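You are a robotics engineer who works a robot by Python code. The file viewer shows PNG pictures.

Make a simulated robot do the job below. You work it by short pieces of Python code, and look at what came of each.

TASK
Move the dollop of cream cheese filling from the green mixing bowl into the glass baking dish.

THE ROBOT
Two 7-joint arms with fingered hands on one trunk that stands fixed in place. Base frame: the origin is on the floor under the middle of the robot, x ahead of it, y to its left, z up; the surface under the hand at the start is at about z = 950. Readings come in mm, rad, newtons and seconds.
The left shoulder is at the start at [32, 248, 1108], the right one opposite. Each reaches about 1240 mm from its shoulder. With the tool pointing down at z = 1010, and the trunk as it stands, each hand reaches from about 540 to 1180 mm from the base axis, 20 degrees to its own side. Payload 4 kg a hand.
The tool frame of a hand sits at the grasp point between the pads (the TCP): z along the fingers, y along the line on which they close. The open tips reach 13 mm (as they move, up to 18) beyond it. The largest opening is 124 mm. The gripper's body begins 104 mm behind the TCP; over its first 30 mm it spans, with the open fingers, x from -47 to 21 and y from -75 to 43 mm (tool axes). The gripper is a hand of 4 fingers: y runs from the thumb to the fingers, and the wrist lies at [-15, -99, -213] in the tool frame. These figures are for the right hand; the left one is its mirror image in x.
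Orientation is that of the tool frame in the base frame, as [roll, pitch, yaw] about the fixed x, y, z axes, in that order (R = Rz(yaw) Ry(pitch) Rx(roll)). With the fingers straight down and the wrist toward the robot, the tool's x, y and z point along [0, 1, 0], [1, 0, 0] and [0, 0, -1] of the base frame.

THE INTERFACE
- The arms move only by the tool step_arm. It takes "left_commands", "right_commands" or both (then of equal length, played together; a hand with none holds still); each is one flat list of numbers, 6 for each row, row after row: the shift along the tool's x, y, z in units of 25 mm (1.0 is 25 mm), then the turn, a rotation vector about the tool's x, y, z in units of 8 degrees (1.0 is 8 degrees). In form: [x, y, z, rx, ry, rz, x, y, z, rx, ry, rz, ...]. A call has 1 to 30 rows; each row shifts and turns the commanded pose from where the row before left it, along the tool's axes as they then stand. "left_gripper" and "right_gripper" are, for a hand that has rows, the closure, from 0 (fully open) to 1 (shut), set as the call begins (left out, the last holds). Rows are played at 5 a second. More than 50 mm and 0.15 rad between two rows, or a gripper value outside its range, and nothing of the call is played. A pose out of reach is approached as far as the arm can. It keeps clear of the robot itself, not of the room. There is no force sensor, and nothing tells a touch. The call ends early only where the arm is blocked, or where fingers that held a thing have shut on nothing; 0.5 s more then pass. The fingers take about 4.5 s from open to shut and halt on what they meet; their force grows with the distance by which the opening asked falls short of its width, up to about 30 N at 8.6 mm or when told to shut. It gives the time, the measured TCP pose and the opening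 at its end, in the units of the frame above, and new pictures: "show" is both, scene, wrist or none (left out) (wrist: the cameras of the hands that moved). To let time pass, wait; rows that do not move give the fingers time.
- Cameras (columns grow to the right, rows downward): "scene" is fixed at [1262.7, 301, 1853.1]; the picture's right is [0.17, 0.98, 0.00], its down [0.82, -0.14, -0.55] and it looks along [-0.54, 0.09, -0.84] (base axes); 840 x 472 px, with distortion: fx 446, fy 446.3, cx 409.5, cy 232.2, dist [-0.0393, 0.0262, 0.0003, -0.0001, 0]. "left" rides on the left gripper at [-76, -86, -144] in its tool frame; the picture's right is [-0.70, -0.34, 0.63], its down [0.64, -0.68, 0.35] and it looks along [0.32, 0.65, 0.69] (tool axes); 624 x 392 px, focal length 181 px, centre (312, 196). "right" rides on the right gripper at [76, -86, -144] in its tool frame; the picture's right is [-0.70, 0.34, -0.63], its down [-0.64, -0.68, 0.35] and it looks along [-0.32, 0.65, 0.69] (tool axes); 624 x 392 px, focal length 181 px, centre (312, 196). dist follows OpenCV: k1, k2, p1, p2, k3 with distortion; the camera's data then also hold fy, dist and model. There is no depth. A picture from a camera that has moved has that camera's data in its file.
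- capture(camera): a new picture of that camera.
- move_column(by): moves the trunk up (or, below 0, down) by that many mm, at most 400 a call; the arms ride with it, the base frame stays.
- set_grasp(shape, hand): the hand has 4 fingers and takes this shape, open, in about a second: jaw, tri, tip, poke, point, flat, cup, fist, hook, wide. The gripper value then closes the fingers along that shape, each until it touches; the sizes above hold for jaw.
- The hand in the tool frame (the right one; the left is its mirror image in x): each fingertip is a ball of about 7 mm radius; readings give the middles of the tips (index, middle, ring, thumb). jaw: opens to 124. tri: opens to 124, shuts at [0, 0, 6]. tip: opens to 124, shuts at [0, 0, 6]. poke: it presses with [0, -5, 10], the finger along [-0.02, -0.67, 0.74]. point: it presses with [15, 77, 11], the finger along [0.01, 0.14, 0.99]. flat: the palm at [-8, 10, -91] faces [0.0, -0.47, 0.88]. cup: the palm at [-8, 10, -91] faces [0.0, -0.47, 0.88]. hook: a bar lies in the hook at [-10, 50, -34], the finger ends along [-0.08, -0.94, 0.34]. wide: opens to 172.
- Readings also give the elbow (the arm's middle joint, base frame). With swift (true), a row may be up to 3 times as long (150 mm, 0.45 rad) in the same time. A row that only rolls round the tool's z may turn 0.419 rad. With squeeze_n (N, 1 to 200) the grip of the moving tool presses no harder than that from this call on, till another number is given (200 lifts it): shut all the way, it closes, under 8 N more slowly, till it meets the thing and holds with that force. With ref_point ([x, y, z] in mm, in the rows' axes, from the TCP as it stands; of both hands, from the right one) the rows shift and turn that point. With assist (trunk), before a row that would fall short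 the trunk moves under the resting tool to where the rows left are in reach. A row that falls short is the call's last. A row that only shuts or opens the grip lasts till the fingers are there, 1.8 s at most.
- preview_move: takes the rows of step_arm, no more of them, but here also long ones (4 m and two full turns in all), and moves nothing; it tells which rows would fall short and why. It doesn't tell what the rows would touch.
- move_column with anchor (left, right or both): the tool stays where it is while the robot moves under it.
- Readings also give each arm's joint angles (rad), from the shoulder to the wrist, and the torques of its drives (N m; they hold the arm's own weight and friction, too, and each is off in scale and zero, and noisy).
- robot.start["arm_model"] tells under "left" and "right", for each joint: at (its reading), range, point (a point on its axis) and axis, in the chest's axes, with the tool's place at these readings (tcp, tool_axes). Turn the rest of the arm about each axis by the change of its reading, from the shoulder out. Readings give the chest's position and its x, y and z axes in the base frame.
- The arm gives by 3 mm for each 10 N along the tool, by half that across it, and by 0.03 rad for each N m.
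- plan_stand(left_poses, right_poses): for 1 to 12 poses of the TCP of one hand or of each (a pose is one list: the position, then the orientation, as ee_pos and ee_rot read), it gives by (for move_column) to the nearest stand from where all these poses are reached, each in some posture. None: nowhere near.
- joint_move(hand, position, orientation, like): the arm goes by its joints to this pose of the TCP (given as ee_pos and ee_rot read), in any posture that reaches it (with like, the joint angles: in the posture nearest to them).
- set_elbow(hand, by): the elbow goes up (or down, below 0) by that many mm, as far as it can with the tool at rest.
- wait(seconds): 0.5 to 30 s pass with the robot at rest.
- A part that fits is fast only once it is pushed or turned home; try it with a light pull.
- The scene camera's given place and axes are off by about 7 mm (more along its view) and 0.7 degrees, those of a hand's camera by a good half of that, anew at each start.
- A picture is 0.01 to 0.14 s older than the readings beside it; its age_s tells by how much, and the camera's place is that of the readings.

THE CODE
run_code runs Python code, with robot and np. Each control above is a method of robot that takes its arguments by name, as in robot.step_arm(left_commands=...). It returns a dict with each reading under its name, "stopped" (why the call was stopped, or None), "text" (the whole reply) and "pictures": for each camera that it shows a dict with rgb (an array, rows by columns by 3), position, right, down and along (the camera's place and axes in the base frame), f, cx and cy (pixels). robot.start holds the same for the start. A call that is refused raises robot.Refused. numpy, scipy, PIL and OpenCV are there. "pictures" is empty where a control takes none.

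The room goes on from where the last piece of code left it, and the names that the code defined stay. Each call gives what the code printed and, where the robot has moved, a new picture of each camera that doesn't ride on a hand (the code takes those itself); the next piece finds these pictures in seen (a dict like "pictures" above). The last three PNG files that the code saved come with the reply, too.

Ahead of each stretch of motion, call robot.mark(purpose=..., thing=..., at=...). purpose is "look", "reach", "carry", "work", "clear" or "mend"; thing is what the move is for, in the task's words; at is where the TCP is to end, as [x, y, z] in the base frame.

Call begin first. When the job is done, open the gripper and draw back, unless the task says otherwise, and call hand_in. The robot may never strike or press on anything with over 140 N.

Request:
begin()

```text
The code runs in /workdir/runs/start0.
clock: 0.0
left_ee_pos: [508.3, 722.0, 1255.7]
left_ee_rot: [-3.14, -0.001, 1.572]
left_opening: 123.8
left_shape: jaw
left_fingertips: [[-7.6, 69.1, 5.2], [8.7, 68.8, 5.1], [26.1, 70.2, -0.2], [0.6, -69.5, 0.7]]
left_joint angles: [0.154, 1.587, 0.723, 1.714, 1.599, -1.689, 0.152]
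left_joint torques: [12.98, 42.58, 15.38, -1.9, -0.4, 0.45, 0.79]
left_elbow: [57.3, 769.5, 1141.0]
right_ee_pos: [771.8, 72.4, 1219.1]
right_ee_rot: [-3.14, 0.002, 1.571]
right_opening: 123.9
right_shape: jaw
right_fingertips: [[7.7, 68.7, 4.7], [-9.5, 68.7, 4.3], [-26.3, 69.3, 0.1], [0.1, -69.5, 0.4]]
right_joint angles: [1.967, 0.304, -1.309, 1.52, -1.92, 1.693, -1.991]
right_joint torques: [44.63, -0.12, 17.66, 2.47, -0.89, -0.39, 0.46]
right_elbow: [514.3, -369.7, 1262.7]
trunk travel left (down, up): [-269.0, 209.0]
chest position: [-3.6, 4.2, 1110.8]
chest axes: [[0.9939, -0.0007, -0.1099], [0.0002, 1.0, -0.0043], [0.1099, 0.0042, 0.9939]]
at 0 s; pictures: scene
```

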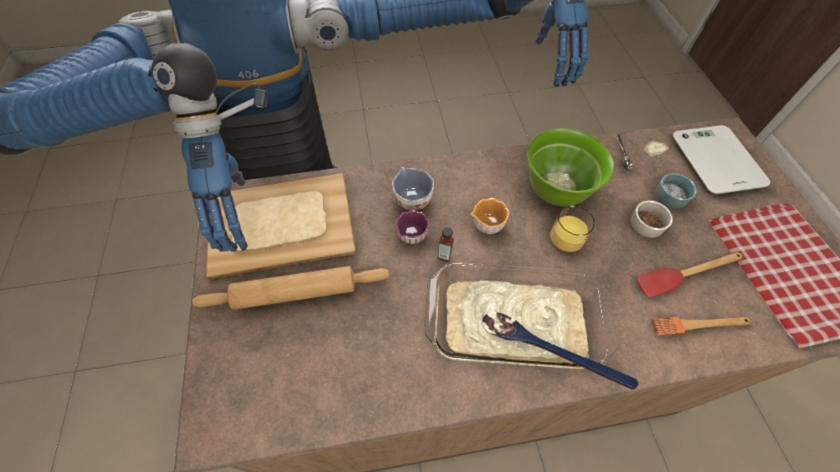

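```python
from PIL import Image
import cv2
print(robot.start.keys())
print(robot.start['arm_model'])
r=robot.capture(camera='scene')
print(r['text'])
S=r['pictures']['scene']
print({k:v for k,v in S.items() if k!='rgb'})
im=Image.fromarray(S['rgb'])
im.crop((490,100,680,270)).resize((1140,1020),Image.BICUBIC).save('a.png')
im.crop((410,230,780,410)).resize((1480,720),Image.BICUBIC).save('b.png')
r=robot.capture(camera='left')
L0=r['pictures']['left']
print({k:v for k,v in L0.items() if k!='rgb'})
Image.fromarray(L0['rgb']).resize((1248,784),Image.BICUBIC).save('c.png')
```

```text
dict_keys(['stopped', 'text', 'clock', 'left_ee_pos', 'left_ee_rot', 'left_opening', 'left_shape', 'left_fingertips', 'left_joint angles', 'left_joint torques', 'left_elbow', 'right_ee_pos', 'right_ee_rot', 'right_opening', 'right_shape', 'right_fingertips', 'right_joint angles', 'right_joint torques', 'right_elbow', 'trunk travel left (down, up)', 'chest position', 'chest axes', 'pictures', 'arm_model'])
{'left': {'at': [0.15289, 1.58738, 0.72292, 1.71339, 1.59872, -1.68913, 0.15202], 'range': [[-1.15192, 2.96706], [-0.40143, 2.56563], [-2.56563, 2.56563], [0.03491, 2.51327], [-2.86234, 2.86234], [-2.00713, 2.00713], [-3.00197, 3.00197]], 'point': [[35.0, 158.0, 2.3], [34.9, 243.3, 2.7], [34.5, 399.3, 5.9], [56.6, 762.7, 41.6], [156.8, 774.9, 163.0], [362.7, 724.0, 411.1], [400.6, 724.3, 371.2]], 'axis': [[0.0005, -1.0, -0.0043], [0.9877, -0.0002, 0.1566], [0.0031, -0.9998, -0.0206], [0.7708, 0.0155, -0.6368], [-0.631, 0.1558, -0.76], [-0.1089, -0.9877, -0.1121], [-0.6883, -0.0064, 0.7254]], 'slides': [False, False, False, False, False, False, False], 'tcp': [485.3, 710.7, 210.3], 'tool_axes': [[-0.0009, 1.0, 0.008], [0.9936, 0.0, 0.1131], [0.1131, 0.0081, -0.9935]]}, 'right': {'at': [1.96786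, 0.30421, -1.309, 1.51983, -1.92004, 1.69297, -1.9909], 'range': [[-1.15192, 2.96706], [-0.40143, 2.56563], [-2.56563, 2.56563], [0.03491, 2.51327], [-2.86234, 2.86234], [-2.00713, 2.00713], [-3.00197, 3.00197]], 'point': [[35.1, -167.5, 0.9], [35.2, -252.8, 0.6], [172.2, -299.7, 58.5], [498.0, -375.5, 206.7], [561.9, -249.4, 277.0], [630.3, 45.5, 398.9], [668.1, 45.8, 359.0]], 'axis': [[0.0005, -1.0, -0.0043], [0.3906, 0.0041, -0.9206], [0.8784, -0.3007, 0.3714], [-0.4485, -0.2507, 0.8579], [0.2094, 0.9036, 0.3736], [-0.663, 0.412, -0.625], [0.6879, 0.0059, -0.7258]], 'slides': [False, False, False, False, False, False, False], 'tcp': [752.7, 62.1, 198.3], 'tool_axes': [[-0.0007, 1.0, 0.0075], [0.9936, -0.0001, 0.1125], [0.1125, 0.0075, -0.9936]]}}
taken
{'position': array([1262.7,  301. , 1853.1]), 'right': array([0.1726, 0.985 , 0.    ]), 'down': array([ 0.8245, -0.1445, -0.5471]), 'along': array([-0.5389,  0.0945, -0.8371]), 'f': 446.0, 'cx': 409.5, 'cy': 232.2, 'fy': 446.3, 'dist': array([-0.0393,  0.0262,  0.0003, -0.0001,  0.    ]), 'model': 'radial', 'age_s': 0.033}
{'position': array([ 422. ,  644.5, 1399.8]), 'right': array([-0.3368, -0.6972, -0.6329]), 'down': array([-0.6822,  0.6439, -0.3463]), 'along': array([ 0.649 ,  0.3152, -0.6925]), 'f': 180.6, 'cx': 312.0, 'cy': 196.0, 'age_s': 0.021}
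at 0 s; pictures: a.png, b.png, c.png
```

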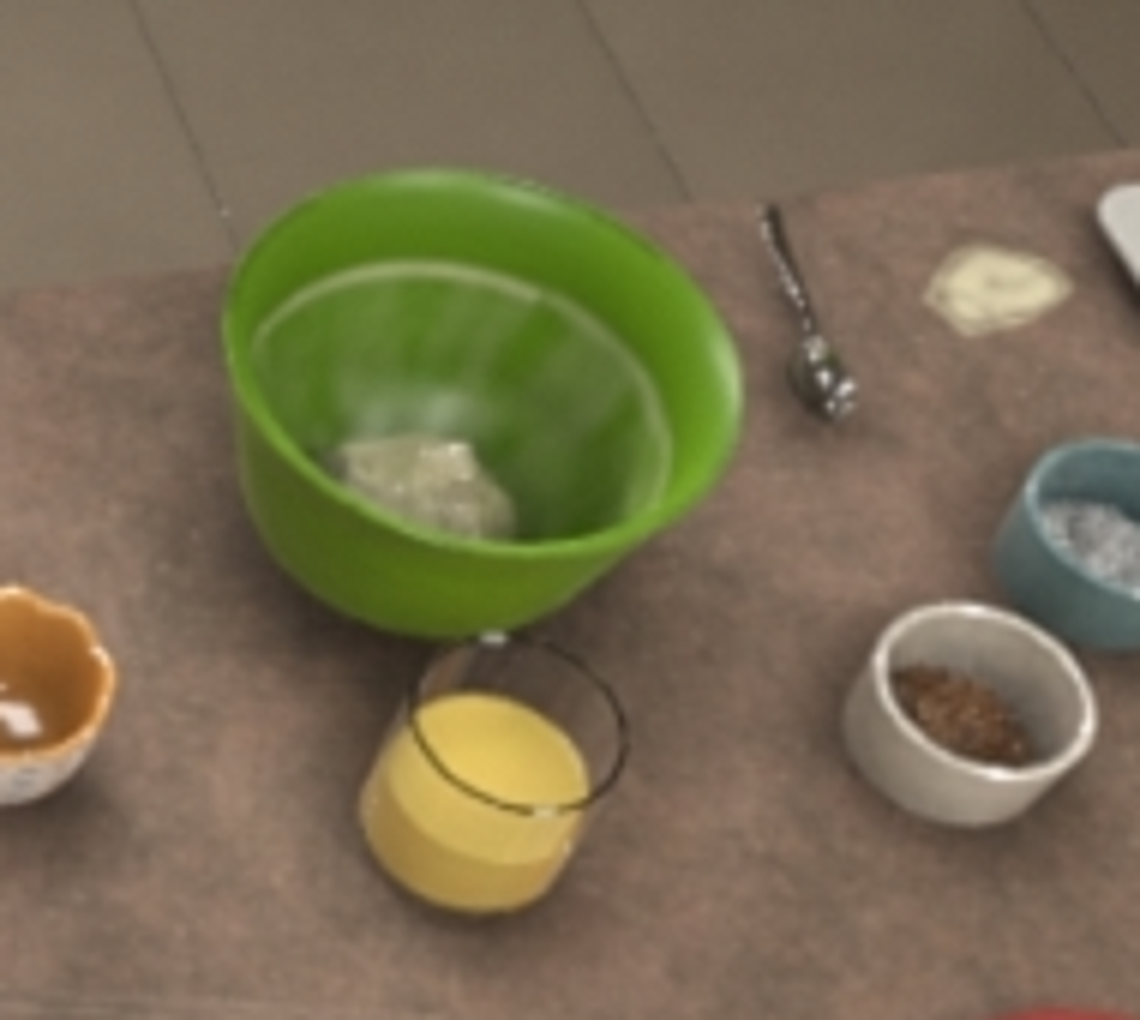

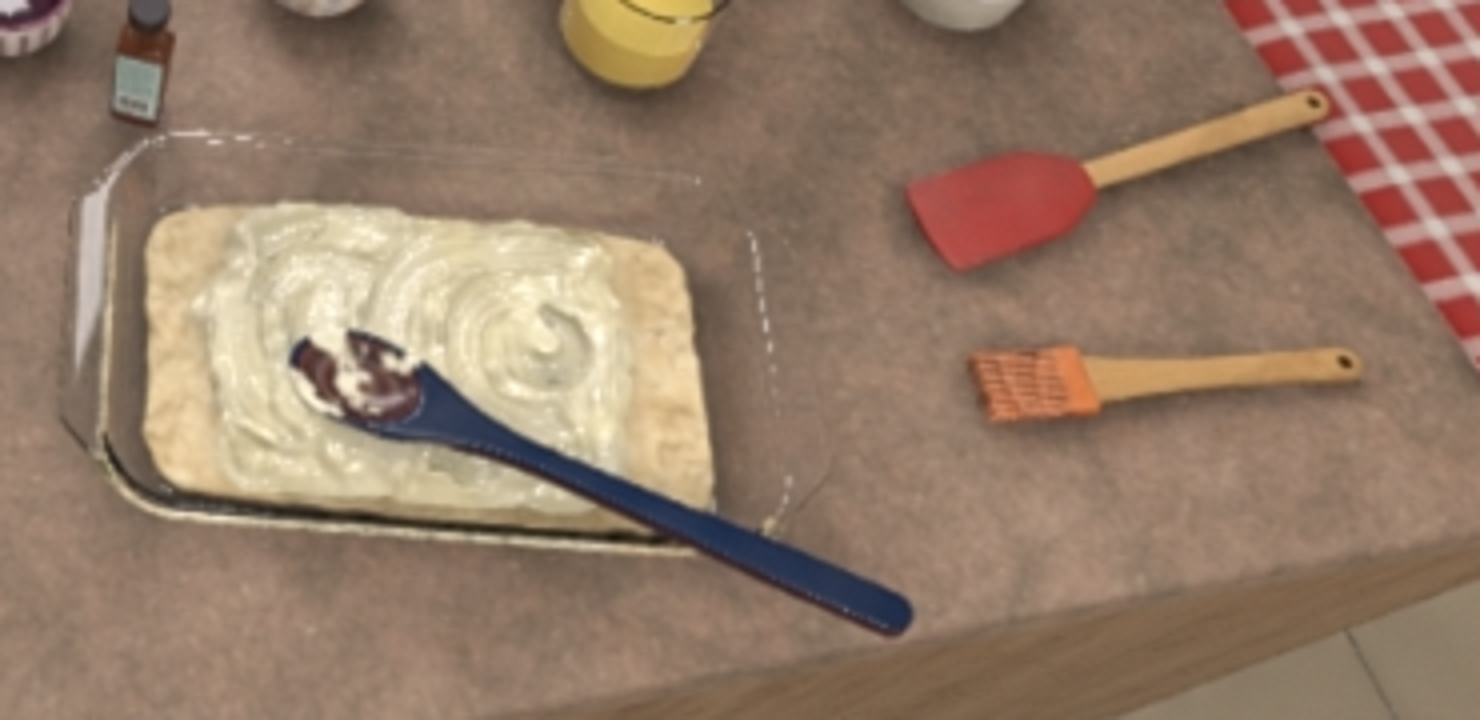

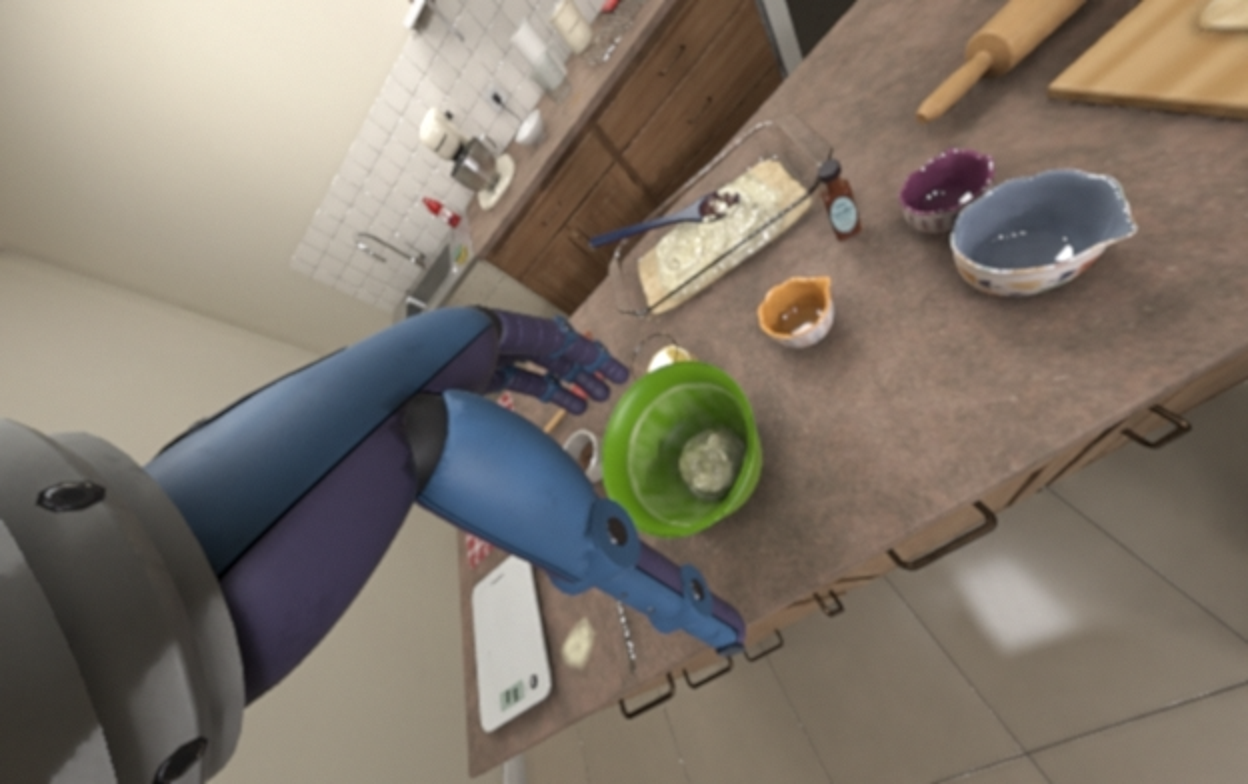

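```python
from scipy.spatial.transform import Rotation as Rot
def ray(P,u,v):
    if 'dist' in P:
        K=np.array([[P['f'],0,P['cx']],[0,P.get('fy',P['f']),P['cy']],[0,0,1]])
        x,y=cv2.undistortPoints(np.array([[[u,v]]],float),K,np.array(P['dist']))[0,0]
    else:
        x=(u-P['cx'])/P['f'];y=(v-P['cy'])/P['f']
    d=x*np.array(P['right'])+y*np.array(P['down'])+np.array(P['along'])
    return np.array(P['position']),d/np.linalg.norm(d)
def atz(P,u,v,z):
    o,d=ray(P,u,v); return o+d*(z-o[2])/d[2]
def proj(P,X):
    X=np.atleast_2d(X)-P['position']
    c=np.stack([X@P['right'],X@P['down'],X@P['along']],1)
    K=np.array([[P['f'],0,P['cx']],[0,P.get('fy',P['f']),P['cy']],[0,0,1]])
    return cv2.projectPoints(c,np.zeros(3),np.zeros(3),K,np.array(P.get('dist',np.zeros(5)),float))[0][:,0]
def tri(*obs):
    A=np.zeros((3,3));b=np.zeros(3);rs=[]
    for P,u,v in obs:
        o,d=ray(P,u,v);M=np.eye(3)-np.outer(d,d);A+=M;b+=M@o;rs.append((o,M))
    X=np.linalg.solve(A,b)
    return X,[round(np.linalg.norm(M@(X-o)),1) for o,M in rs]
np.set_printoptions(precision=3,suppress=True)
Image.fromarray(L0['rgb']).crop((280,160,400,280)).resize((1080,1080),Image.BICUBIC).save('a.png')
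r=robot.capture(camera='right')
R0=r['pictures']['right']
Image.fromarray(R0['rgb']).resize((1248,784),Image.BICUBIC).save('c.png')
print('dollop',tri((S,490+428/6,100+495/6),(L0,355,232)))
print('splat',tri((S,490+998/6,100+290/6),(L0,289,321)))
print('spoon tip',tri((S,410+905/4,230+618/4),(L0,296,121.5)))
print('bottle cap',tri((S,447,232),(L0,414.5,84.5)))
print('rolling pin',tri((S,388,274),(L0,461,57)))
print('spoon bowl',tri((S,410+360/4,230+380/4),(L0,359,103)))
```

```text
dollop (array([624.019, 785.265, 985.627]), [np.float64(14.5), np.float64(14.5)])
splat (array([ 538.189, 1106.205,  956.13 ]), [np.float64(13.5), np.float64(13.5)])
spoon tip (array([1130.769,  731.859, 1038.59 ]), [np.float64(6.0), np.float64(6.0)])
bottle cap (array([ 769.366,  461.934, 1070.527]), [np.float64(5.6), np.float64(5.6)])
rolling pin (array([805.589, 328.399, 995.649]), [np.float64(5.8), np.float64(5.8)])
spoon bowl (array([963.345, 533.019, 999.362]), [np.float64(5.8), np.float64(5.8)])
at 0 s; pictures: a.png, c.png
```

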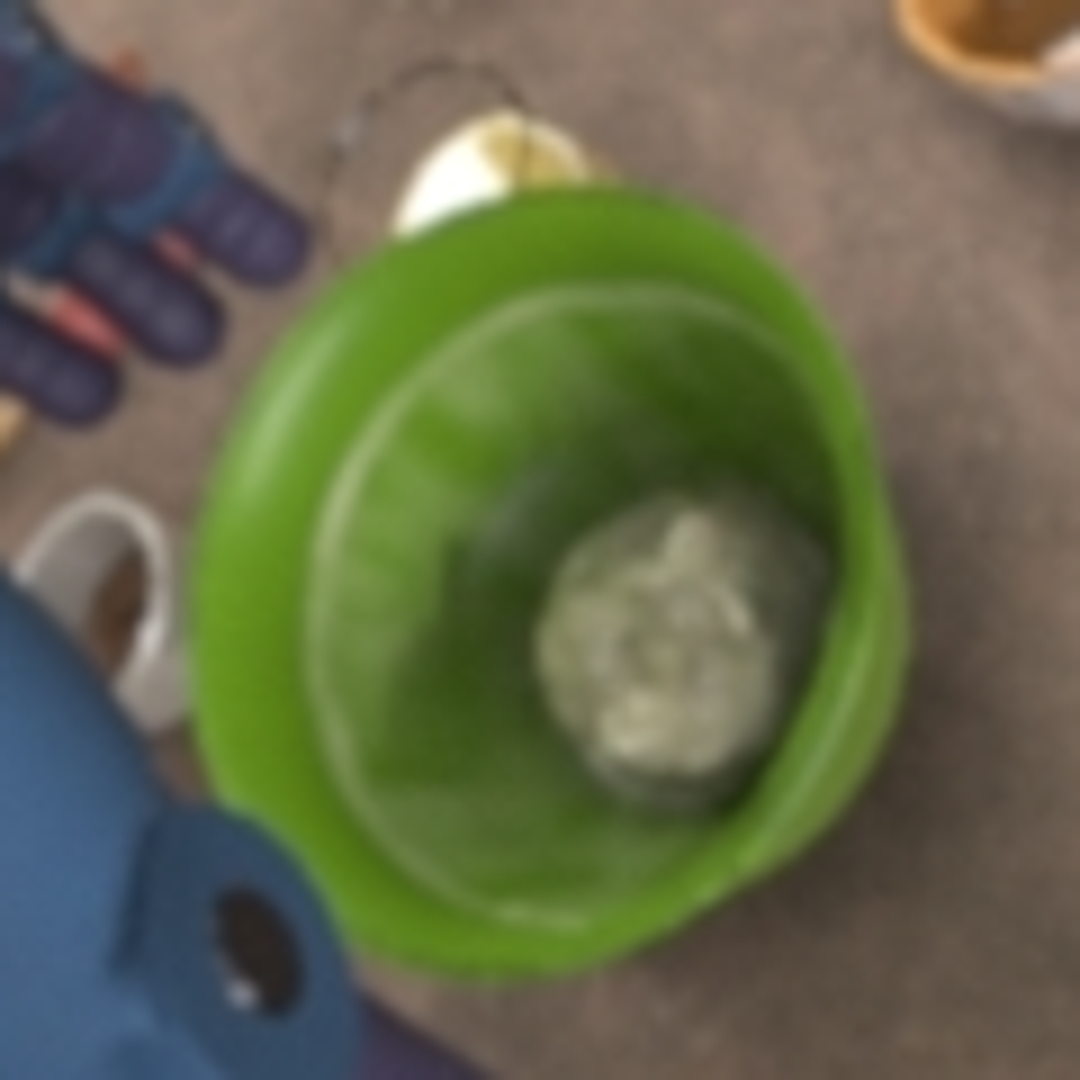

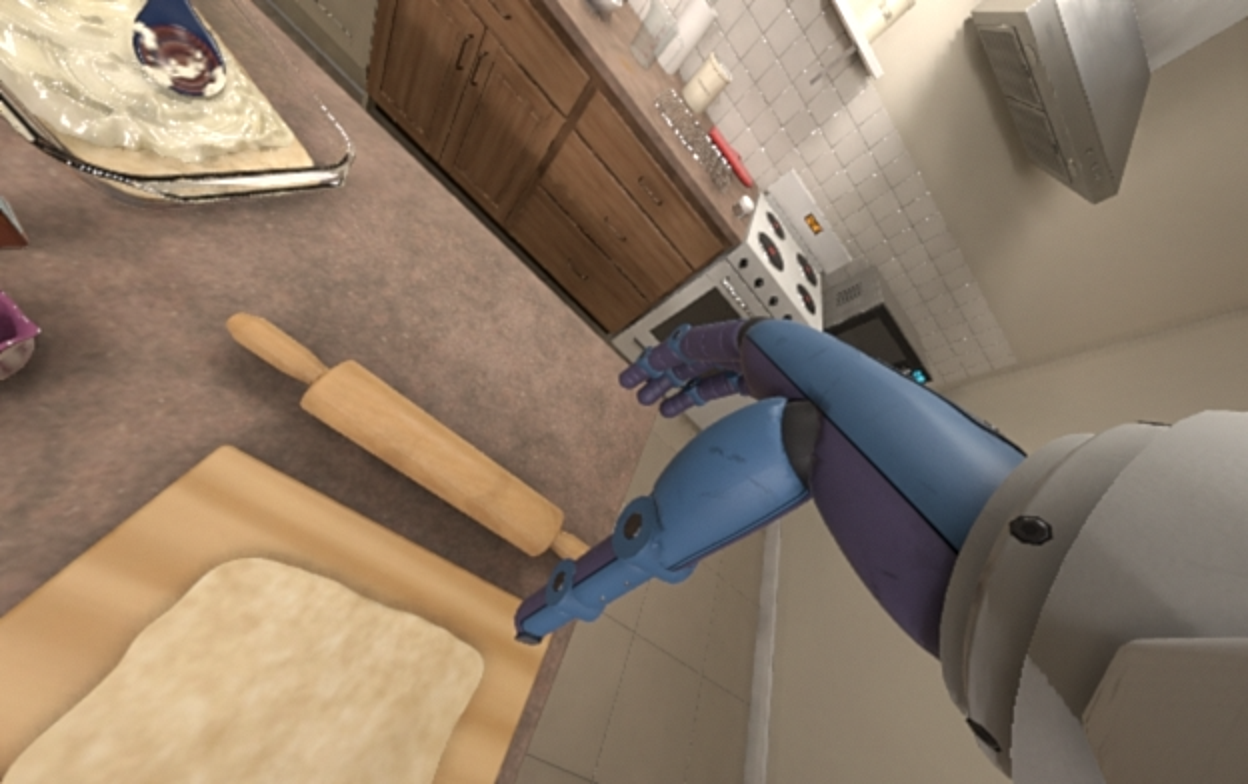

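```python
from PIL import ImageDraw
def zoom(P,box,s,name,step=20,pts=None,lines=None,gamma=1.0):
    a=P['rgb']
    if gamma!=1.0: a=(255*(a/255.)**gamma).astype(np.uint8)
    im=Image.fromarray(a).crop(box).resize((int((box[2]-box[0])*s),int((box[3]-box[1])*s)),Image.BICUBIC)
    d=ImageDraw.Draw(im)
    f=lambda u,v:((u-box[0]+.5)*s,(v-box[1]+.5)*s)
    if step:
        for u in range((box[0]//step+1)*step,box[2],step):
            x,_=f(u,0); d.line([(x,0),(x,8)],fill='cyan'); d.text((x+2,8),str(u),fill='cyan')
            for v in range((box[1]//step+1)*step,box[3],step):
                x,y=f(u,v); d.ellipse([x-1,y-1,x+1,y+1],fill='cyan')
        for v in range((box[1]//step+1)*step,box[3],step):
            _,y=f(0,v); d.line([(0,y),(8,y)],fill='cyan'); d.text((10,y-4),str(v),fill='cyan')
    if pts is not None:
        for u,v in pts:
            x,y=f(u,v); d.ellipse([x-2,y-2,x+2,y+2],fill='red')
    if lines is not None:
        for l in lines:
            d.line([f(u,v) for u,v in l],fill='magenta')
    im.save(name)
zoom(S,(320,100,840,400),3,'a.png')
zoom(L0,(220,0,624,392),3.5,'b.png')
zoom(R0,(0,0,340,392),3,'c.png')
```

```text
at 0 s; pictures: a.png, b.png, c.png
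```

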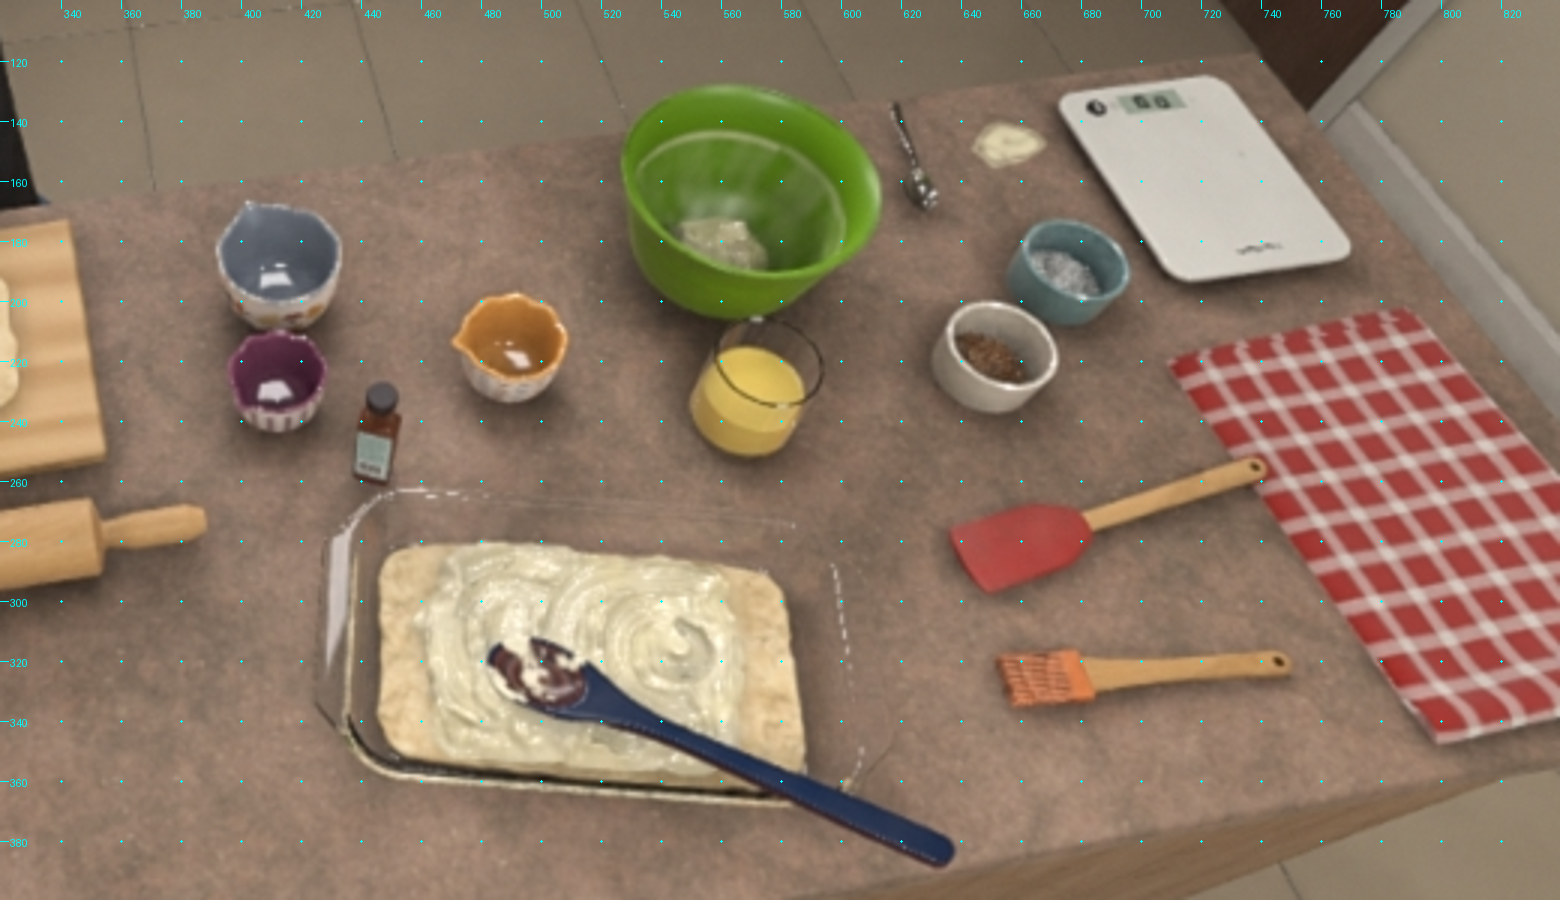

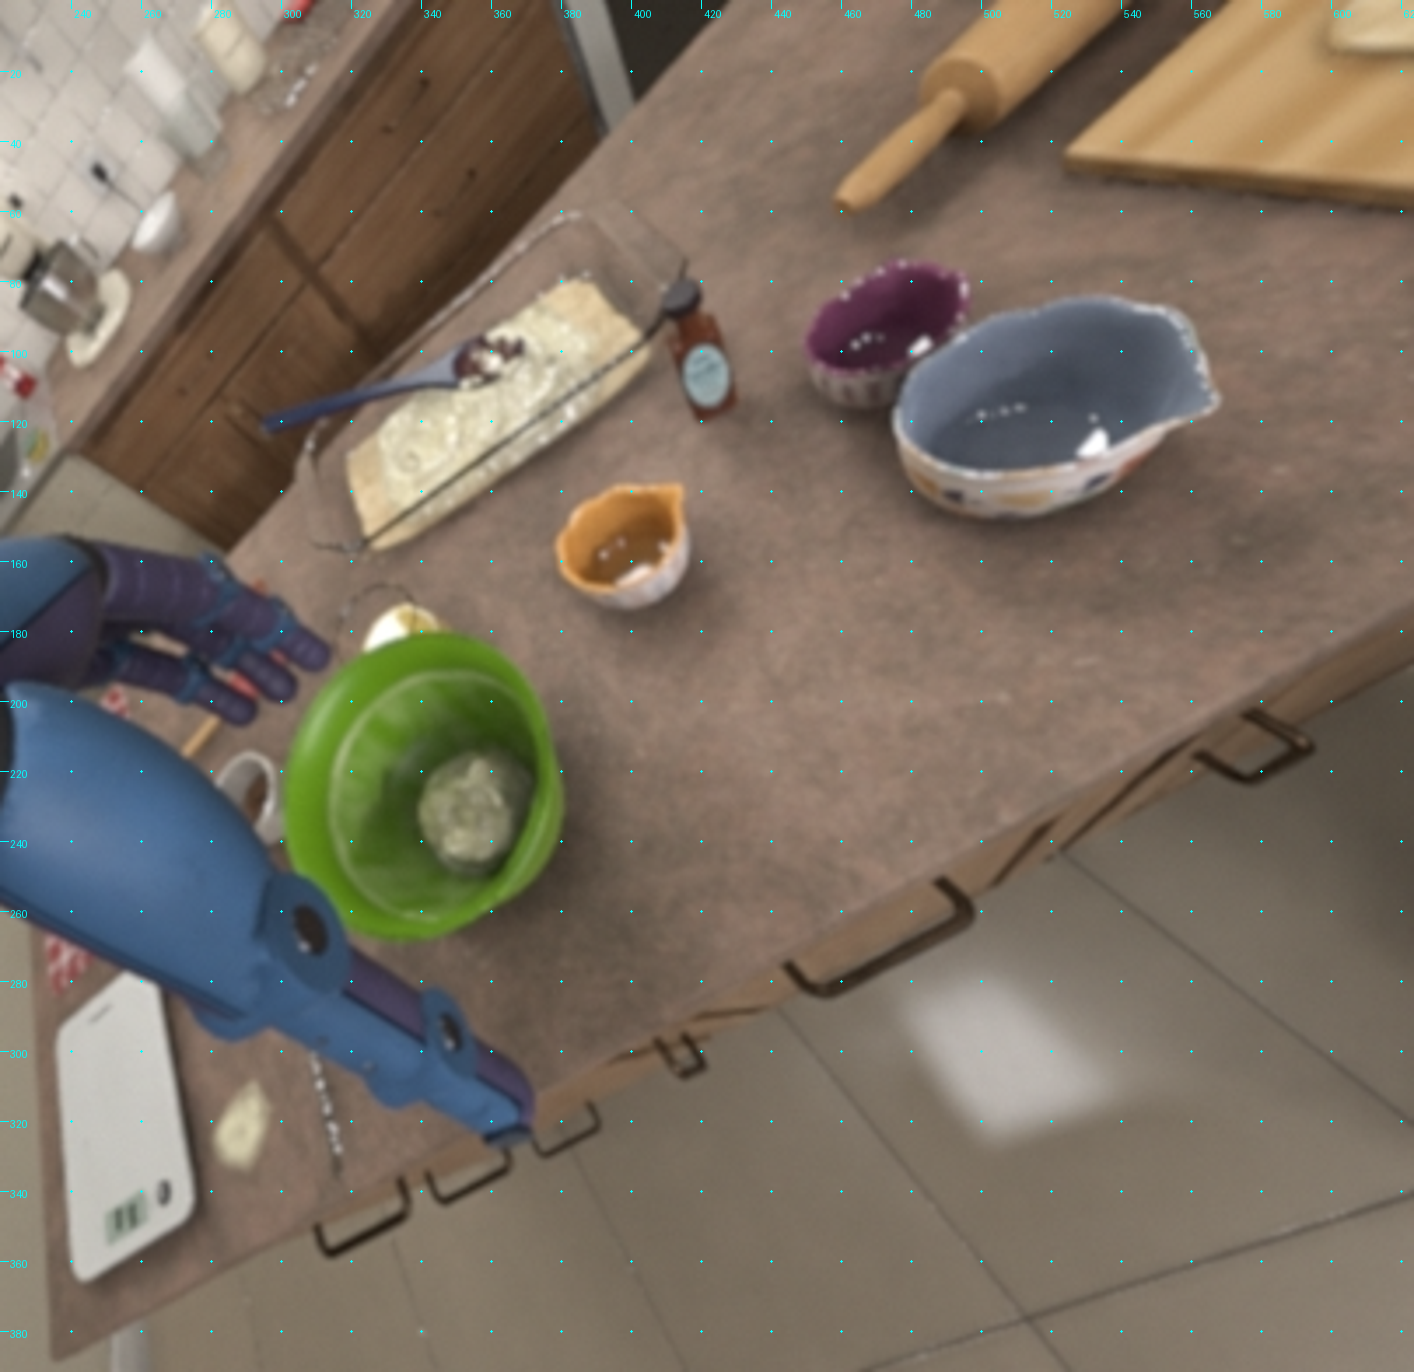

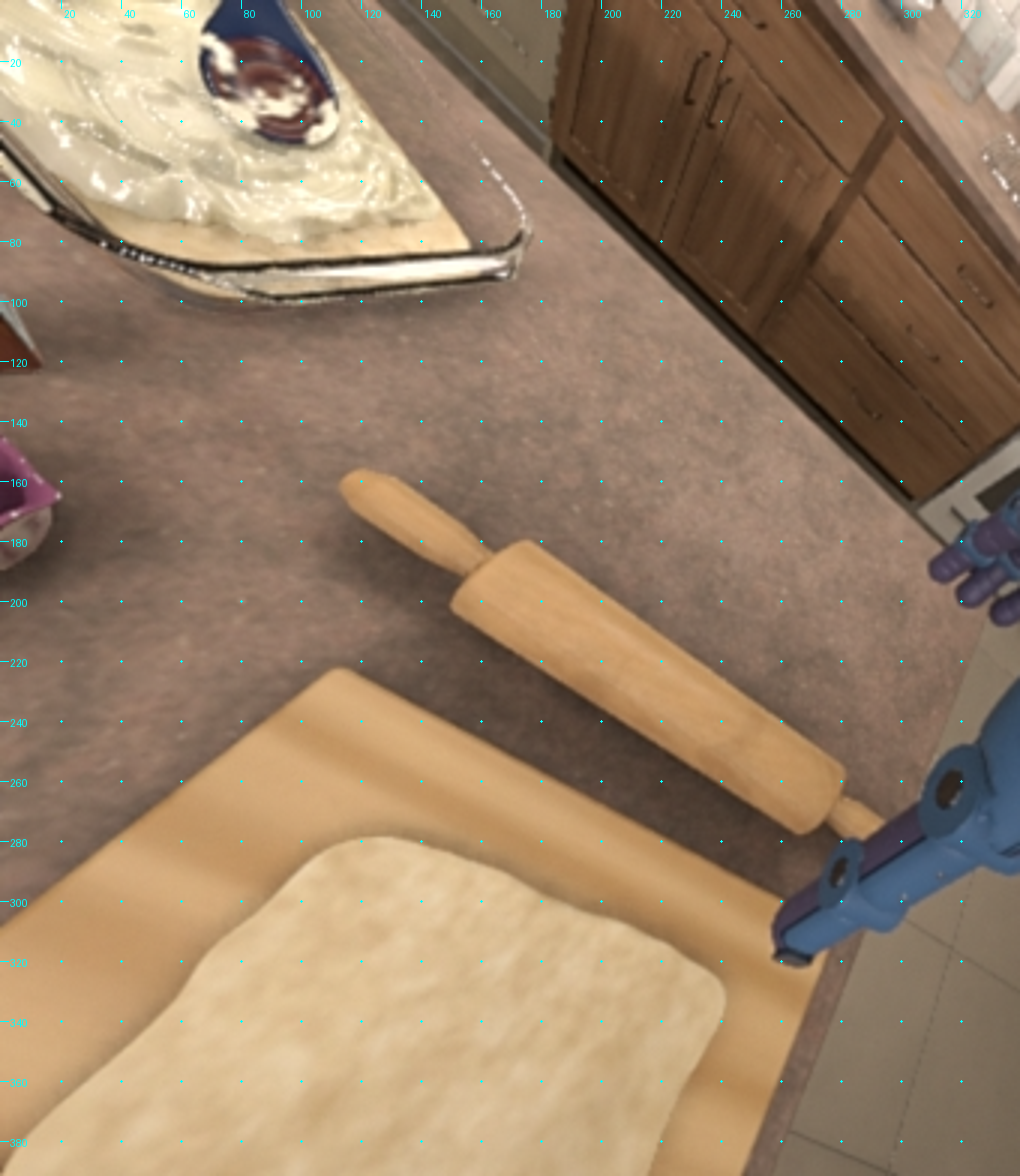

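```python
def TR(r,h='left'):
    return np.array(r[h+'_ee_pos'],float),Rot.from_euler('xyz',r[h+'_ee_rot']).as_matrix()
def tips(r,h='left'):
    p,R=TR(r,h); return p+np.array(r[h+'_fingertips'])@R.T
st=robot.start
tl=tips(st);trr=tips(st,'right')
print(proj(S,tl),proj(S,trr),proj(L0,tl))
zoom(S,(520,0,610,100),9,'a.png',10,proj(S,tl))
zoom(S,(180,160,270,260),9,'b.png',10,proj(S,trr))
zoom(L0,(260,160,400,340),6,'c.png',10,proj(L0,tl))
```

```text
[[549.665  89.034]
 [557.11   88.041]
 [566.048  85.475]
 [532.11   46.573]] [[235.707 252.164]
 [225.186 253.559]
 [214.014 254.077]
 [233.627 187.375]] [[306.76  188.656]
 [298.021 197.146]
 [285.861 203.629]
 [353.956 314.298]]
at 0 s; pictures: a.png, b.png, c.png
```

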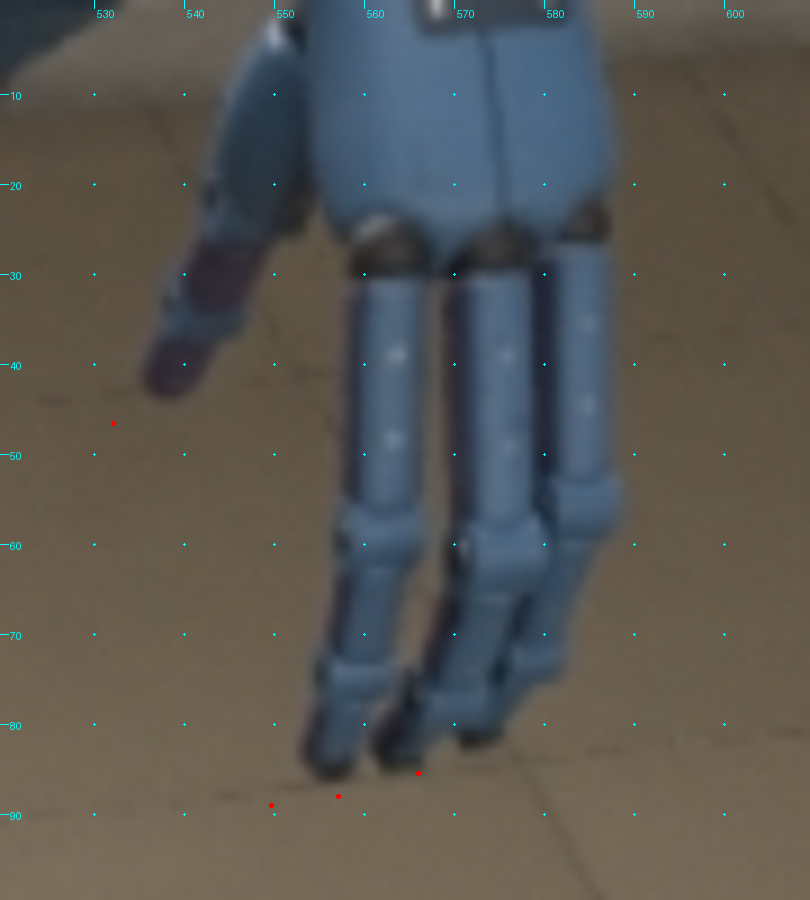

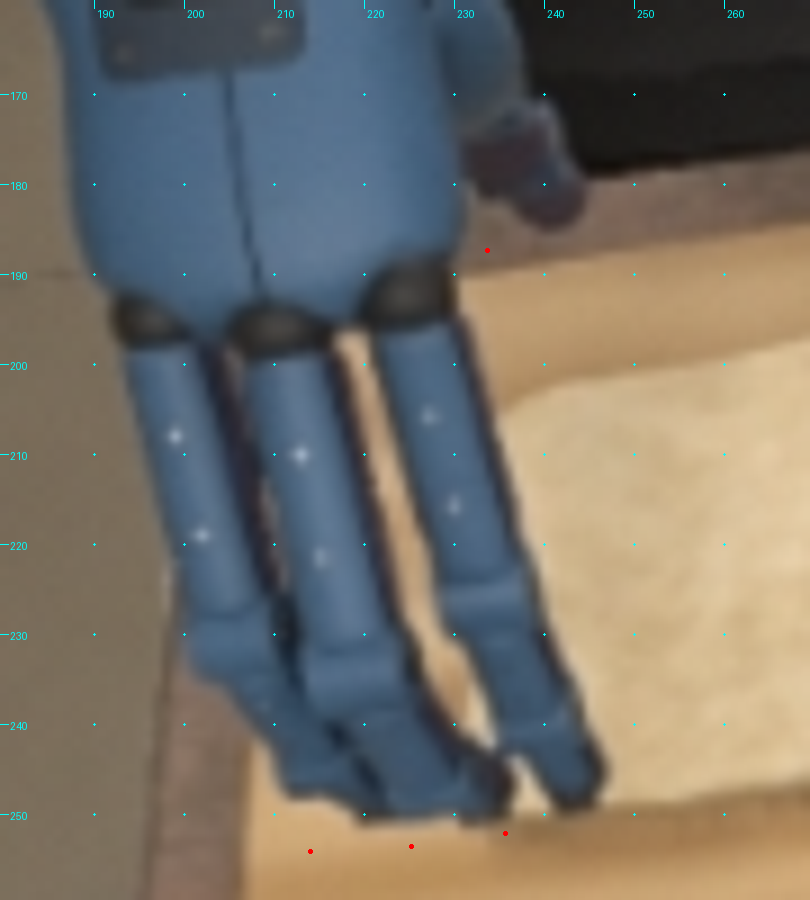

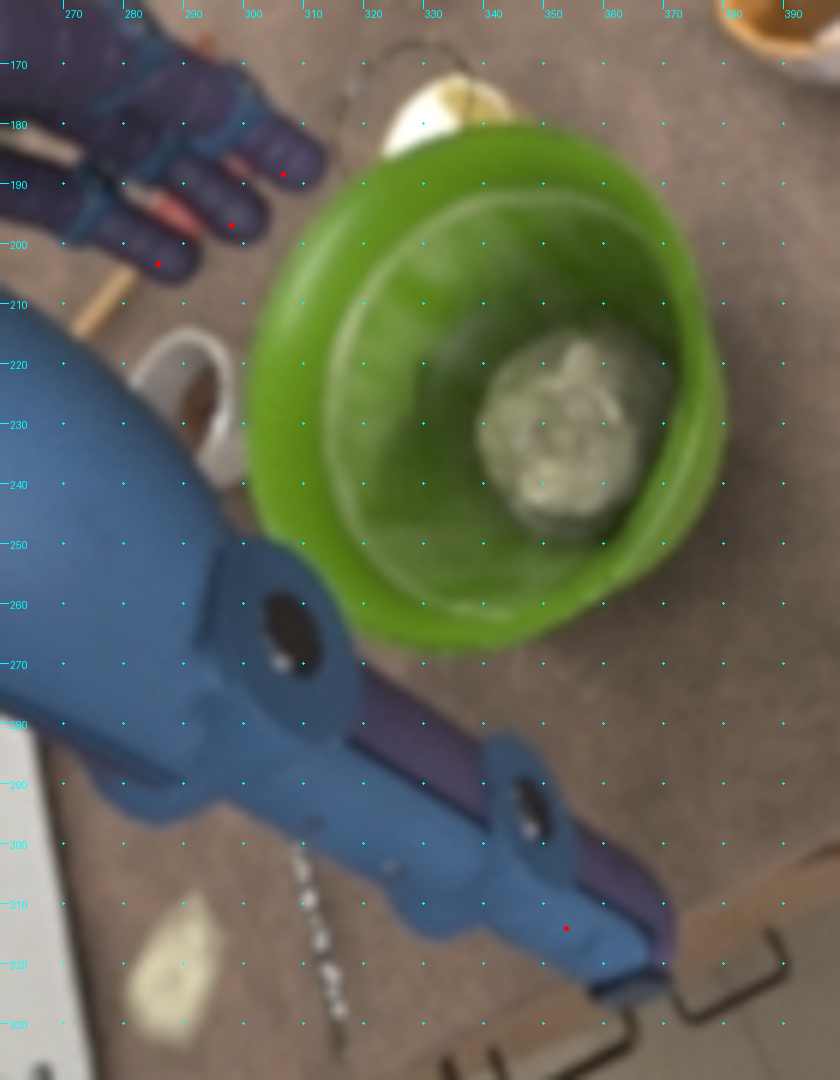

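```python
from scipy.optimize import least_squares
def adj(P,x):
    Q=dict(P); R=Rot.from_rotvec(x[3:6]).as_matrix()
    M=np.stack([P['right'],P['down'],P['along']],1); u,_,vt=np.linalg.svd(M); M=R@u@vt
    Q['position']=P['position']+x[:3]; Q['right'],Q['down'],Q['along']=M.T
    return Q
s3=lambda x,y:(320+x/3-.5,100+y/3-.5)
l3=lambda x,y:(220+x/3.5-.5,y/3.5-.5)
r3=lambda x,y:(x/3-.5,y/3-.5)
C={'splat':{0:s3(1008,145),1:l3(242,1128)},
'btn':{0:s3(1096,107),1:l3(164,1193)},
'disp':{0:s3(1152,102),1:l3(127,1217)},
'logo':{0:s3(1260,248),1:l3(100,1014)},
'corner':{0:s3(1255,54),1:l3(55,1360)},
'tsp':{0:s3(896,103),1:l3(338,1172)},
'spoonend':{0:s3(950,854),1:l3(265,427)},
'cap':{0:s3(382,394),1:l3(680,294)},
'ospout':{0:s3(454,343),1:l3(681,487)},
'bspout':{0:s3(249,203),1:l3(1218,402)},
'pin':{0:s3(205,520),1:l3(845,204),2:r3(349,479)},
'board':{0:s3(105,455),1:l3(1066,153),2:r3(338,666)},
'swirl':{0:s3(678,645),1:l3(410,458)},
'spb':{0:s3(543,680),1:l3(484,359),2:r3(266,92)},
}
known=[(0,tl[0],(556.3,83)),(0,tl[1],(563.8,82.3)),(0,tl[2],(572.7,79.7)),(0,tl[3],(538.3,41)),(0,trr[0],(243,245.5)),(0,trr[1],(232.7,247)),(0,trr[3],(240.8,181.2)),
(1,tl[0],(308.5,186.3)),(1,tl[1],(299.3,195.2)),(1,tl[2],(287.7,202))]
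cams=[S,L0,R0]; names=list(C)
X0=np.array([tri(*[(cams[i],*uv) for i,uv in C[n].items()])[0] for n in names])
def res(x):
    cs=[adj(cams[i],x[6*i:6*i+6]) for i in range(3)];X=x[18:].reshape(-1,3);o=[]
    for i,k in enumerate([1,.55,.55]):
        o+=list(x[6*i:6*i+3]/(6*k))+list(x[6*i+3:6*i+6]/(.01*k))
    for n,Xn in zip(names,X):
        for i,uv in C[n].items(): o+=list((proj(cs[i],Xn)[0]-uv)/0.7)
    for i,Xn,uv in known: o+=list((proj(cs[i],Xn)[0]-uv)/0.7)
    o.append((X[0,2]-X[4,2]-1)/2)
    return np.array(o)
sol=least_squares(res,np.r_[np.zeros(18),X0.ravel()],loss='soft_l1',x_scale='jac')
print(sol.x[:18].reshape(3,6),np.abs(sol.fun).max(),sol.cost)
for n,X in zip(names,sol.x[18:].reshape(-1,3)):print(n,X)
xs=sol.x[:6];xl=sol.x[6:12];xr=sol.x[12:18]
Sa=adj(S,xs);La=adj(L0,xl);Ra=adj(R0,xr)
zoom(S,(515,120,625,215),11,'a.png',10,gamma=.8)
zoom(L0,(290,170,390,275),10,'b.png',10,gamma=.8)
```

```text
[[ 2.978 -0.971  2.743 -0.01  -0.01   0.01 ]
 [ 1.778  3.856 -0.239  0.003  0.009 -0.003]
 [-2.314 -0.826  5.945  0.004 -0.001 -0.003]] 2.8178412267272637 11.72076076627128
splat [ 535.955 1102.473  947.276]
btn [ 522.065 1185.339  969.255]
disp [ 522.689 1242.345  966.424]
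logo [ 698.536 1243.722  968.014]
corner [ 460.92  1397.8    945.589]
tsp [ 475.511 1014.103  955.369]
spoonend [1136.518  732.312 1028.105]
cap [ 775.286  455.535 1060.802]
ospout [ 702.677  530.478 1003.23 ]
bspout [ 547.406  393.893 1017.602]
pin [810.183 319.65  979.804]
board [734.291 251.767 963.207]
swirl [960.786 633.821 974.492]
spb [972.518 529.675 984.144]
at 0 s; pictures: a.png, b.png
```

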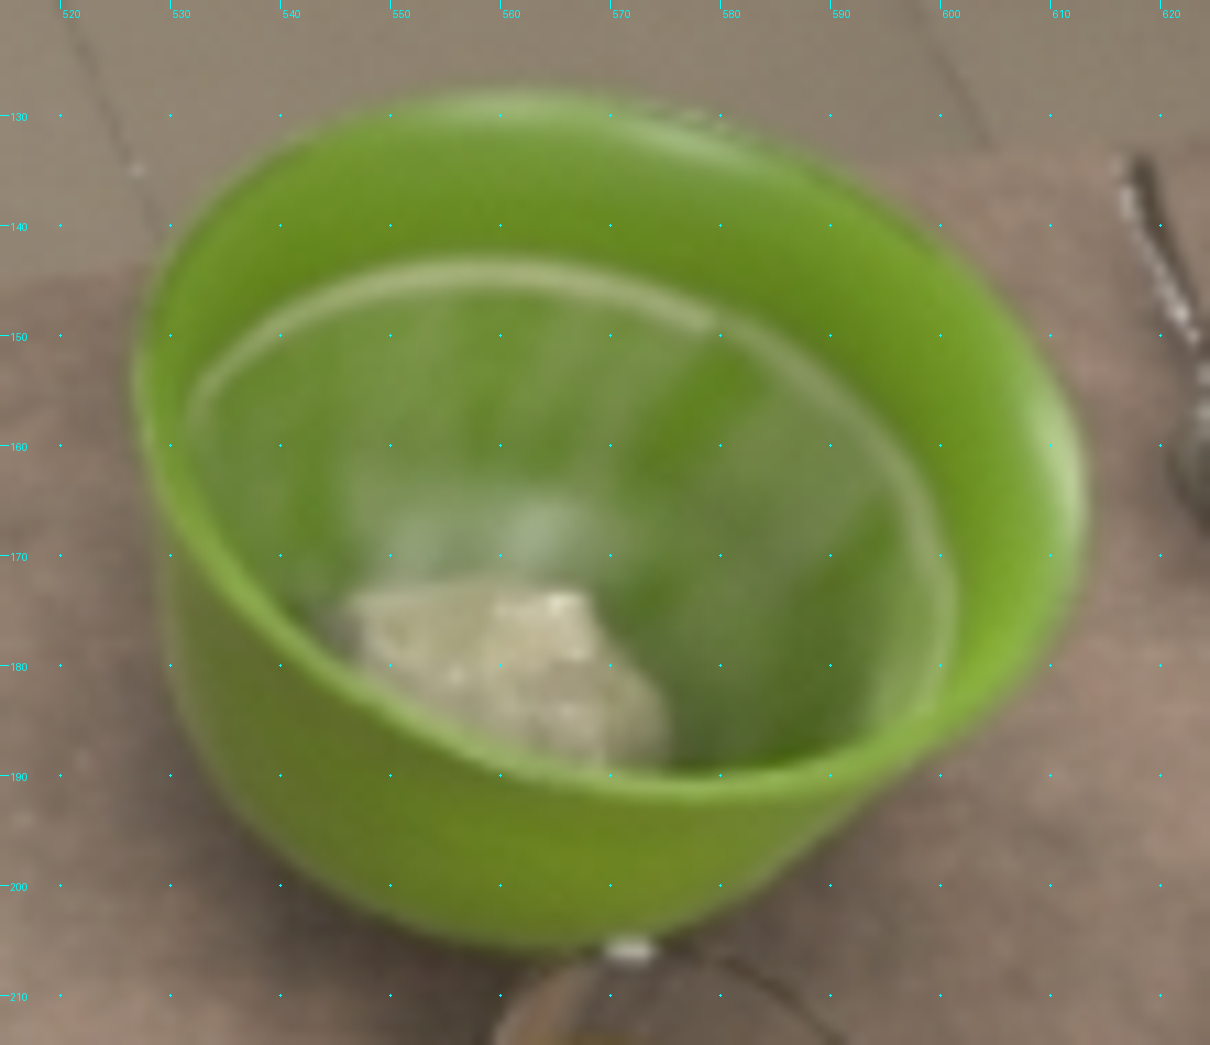

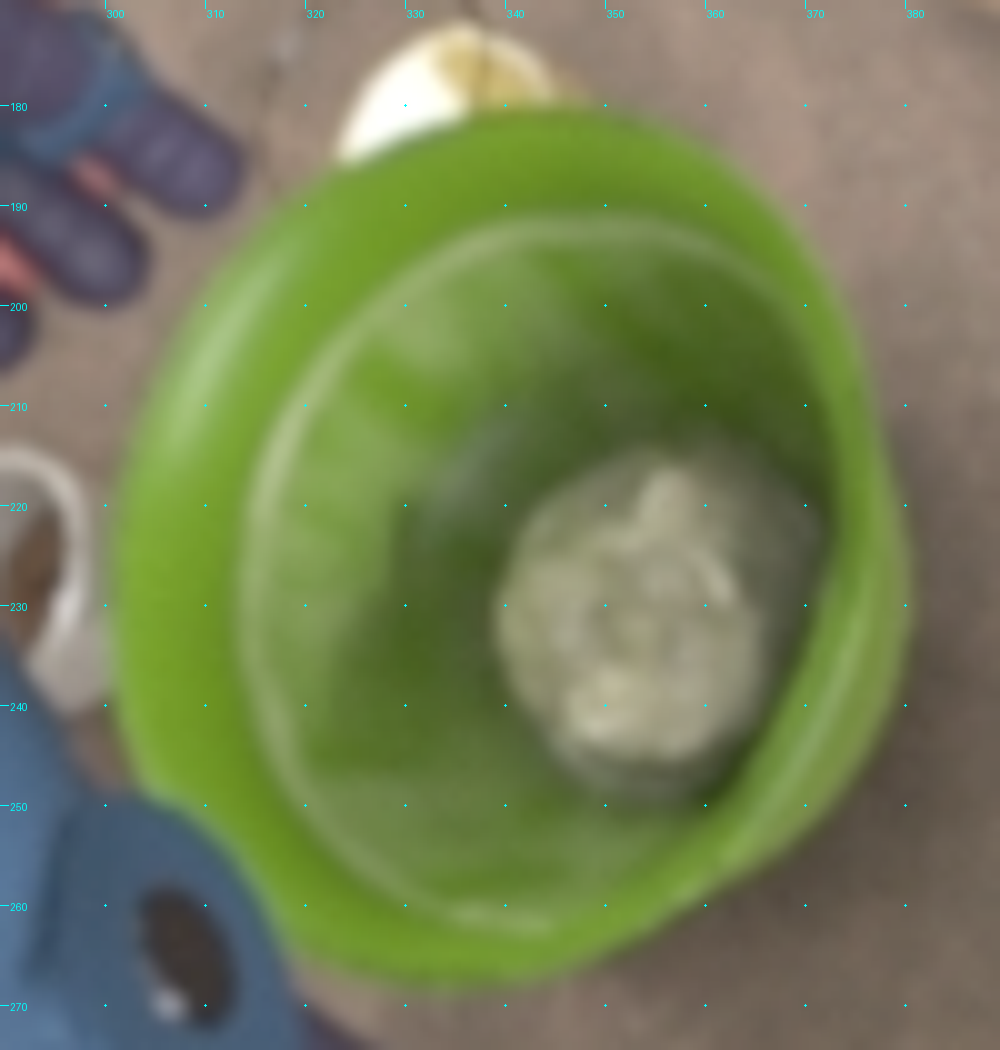

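```python
sa=lambda x,y:(515+x/11-.5,120+y/11-.5)
lb=lambda x,y:(290+x/10-.5,170+y/10-.5)
def fitcirc(obs,x0):
    def f(x): return [np.linalg.norm(atz(P,*uv,x[2])[:2]-x[:2])-x[3] for P,uv in obs]
    s=least_squares(f,x0);return s.x,s.fun
rimS=[(132,370),(170,245),(300,137),(500,88),(700,118),(900,220),(1040,360),(1088,490),(1040,650),(900,765),(700,803),(500,778),(300,672),(170,520)]
rimL=[(105,620),(135,420),(230,250),(400,140),(560,105),(720,160),(830,300),(872,480),(850,660),(740,860),(600,960),(450,992),(320,965)]
print(fitcirc([(Sa,sa(*p)) for p in rimS]+[(La,lb(*p)) for p in rimL],[630,780,1080,100]))
ringS=[(200,400),(300,312),(480,272),(700,320),(850,420),(940,570),(935,700)]
ringL=[(248,600),(290,440),(400,300),(520,235),(640,228),(770,290),(260,720),(340,850),(450,912),(540,925)]
print(fitcirc([(Sa,sa(*p)) for p in ringS]+[(La,lb(*p)) for p in ringL],[630,780,1050,100]))
print('peak',tri((Sa,*sa(570,600)),(La,*lb(595,725))))
print('horn',tri((Sa,*sa(355,600)),(La,*lb(668,475))))
for z in (960,970,980,990):
    print(z,[atz(La,*lb(*p),z)[:2] for p in [(495,620),(545,500),(668,468),(735,570),(762,660),(690,758),(580,745)]])
    print(z,'S',[atz(Sa,*sa(*p),z)[:2] for p in [(350,600),(480,578),(585,595),(620,660),(670,730),(665,765),(360,680)]])
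print('dish rim')
for p in [(345,530),(400,490),(795,525),(835,565),(860,760),(830,803),(400,778),(348,730),(320,700),(328,540)]: print(atz(Sa,*s3(*p),1005))
print('dough')
for p in [(382,550),(780,573),(805,785),(385,750)]: print(atz(Sa,*s3(*p),962))
print('glass',fitcirc([(Sa,s3(*p)) for p in [(757,318),(715,355),(740,397),(785,405),(823,372),(800,332)]]+[(La,l3(*p)) for p in [(340,612),(378,583),(410,598),(415,625),(333,650)]],[790,730,1040,40]))
```

```text
(array([ 630.725,  779.563, 1068.124,  100.322]), array([ 0.423,  0.803,  0.468,  1.454, -0.116, -2.144, -0.502,  0.249,
       -1.337, -0.373, -0.132,  1.639,  0.767,  0.179,  0.336,  1.482,
        2.721, -2.395, -0.83 , -0.724, -1.617, -1.305, -0.099,  1.263,
        0.68 , -0.193, -0.696]))
(array([ 631.061,  780.273, 1026.864,   84.891]), array([ 0.439,  0.6  ,  0.205, -0.791, -0.802, -0.549,  0.056,  1.055,
       -0.49 , -1.074, -0.132,  0.159,  0.138,  2.08 ,  0.71 , -0.774,
       -0.832]))
peak (array([607.896, 805.181, 979.349]), [np.float64(1.0), np.float64(1.0)])
horn (array([ 628.355,  740.139, 1017.585]), [np.float64(2.7), np.float64(2.7)])
960 [array([658.375, 822.044]), array([678.224, 791.003]), array([662.029, 756.06 ]), array([626.951, 756.233]), array([603.411, 763.297]), array([593.922, 793.107]), array([614.055, 817.756])]
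960 S [array([584.547, 766.   ]), array([583.215, 798.76 ]), array([592.35 , 821.608]), array([612.555, 822.766]), array([634.381, 826.834]), array([643.975, 821.961]), array([608.127, 760.38 ])]
970 [array([653.038, 818.093]), array([672.436, 787.757]), array([656.609, 753.61 ]), array([622.329, 753.779]), array([599.324, 760.682]), array([590.051, 789.814]), array([609.727, 813.902])]
970 S [array([592.15 , 760.798]), array([590.833, 793.192]), array([599.866, 815.786]), array([619.846, 816.931]), array([641.428, 820.953]), array([650.915, 816.135]), array([615.467, 755.241])]
980 [array([647.7  , 814.141]), array([666.647, 784.512]), array([651.189, 751.16 ]), array([617.707, 751.325]), array([595.237, 758.068]), array([586.18 , 786.521]), array([605.398, 810.048])]
980 S [array([599.753, 755.597]), array([598.451, 787.625]), array([607.382, 809.964]), array([627.136, 811.096]), array([648.475, 815.072]), array([657.855, 810.309]), array([622.807, 750.102])]
990 [array([642.363, 810.19 ]), array([660.858, 781.267]), array([645.768, 748.709]), array([613.085, 748.871]), array([591.151, 755.453]), array([582.31 , 783.228]), array([601.069, 806.194])]
990 S [array([607.357, 750.396]), array([606.069, 782.058]), array([614.899, 804.141]), array([634.427, 805.261]), array([655.522, 809.192]), array([664.795, 804.483]), array([630.147, 744.964])]
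dish rim
[ 848.182  416.014 1005.   ]
[ 823.22   461.366 1005.   ]
[ 898.416  732.906 1005.   ]
[ 932.985  749.113 1005.   ]
[1067.039  712.067 1005.   ]
[1089.979  682.379 1005.   ]
[1027.948  416.669 1005.   ]
[ 991.413  389.963 1005.   ]
[ 968.367  375.67  1005.   ]
[ 853.905  402.663 1005.   ]
dough
[847.845 445.642 962.   ]
[915.386 729.379 962.   ]
[1066.763  689.666  962.   ]
[995.461 416.6   962.   ]
glass (array([ 777.337,  751.035, 1031.606,   40.316]), array([-0.34 , -0.083,  1.608, -1.926, -1.187, -1.148,  2.048, -0.842,
       -1.689,  2.025,  1.534]))
at 0 s; pictures: none, as the robot has not moved
```

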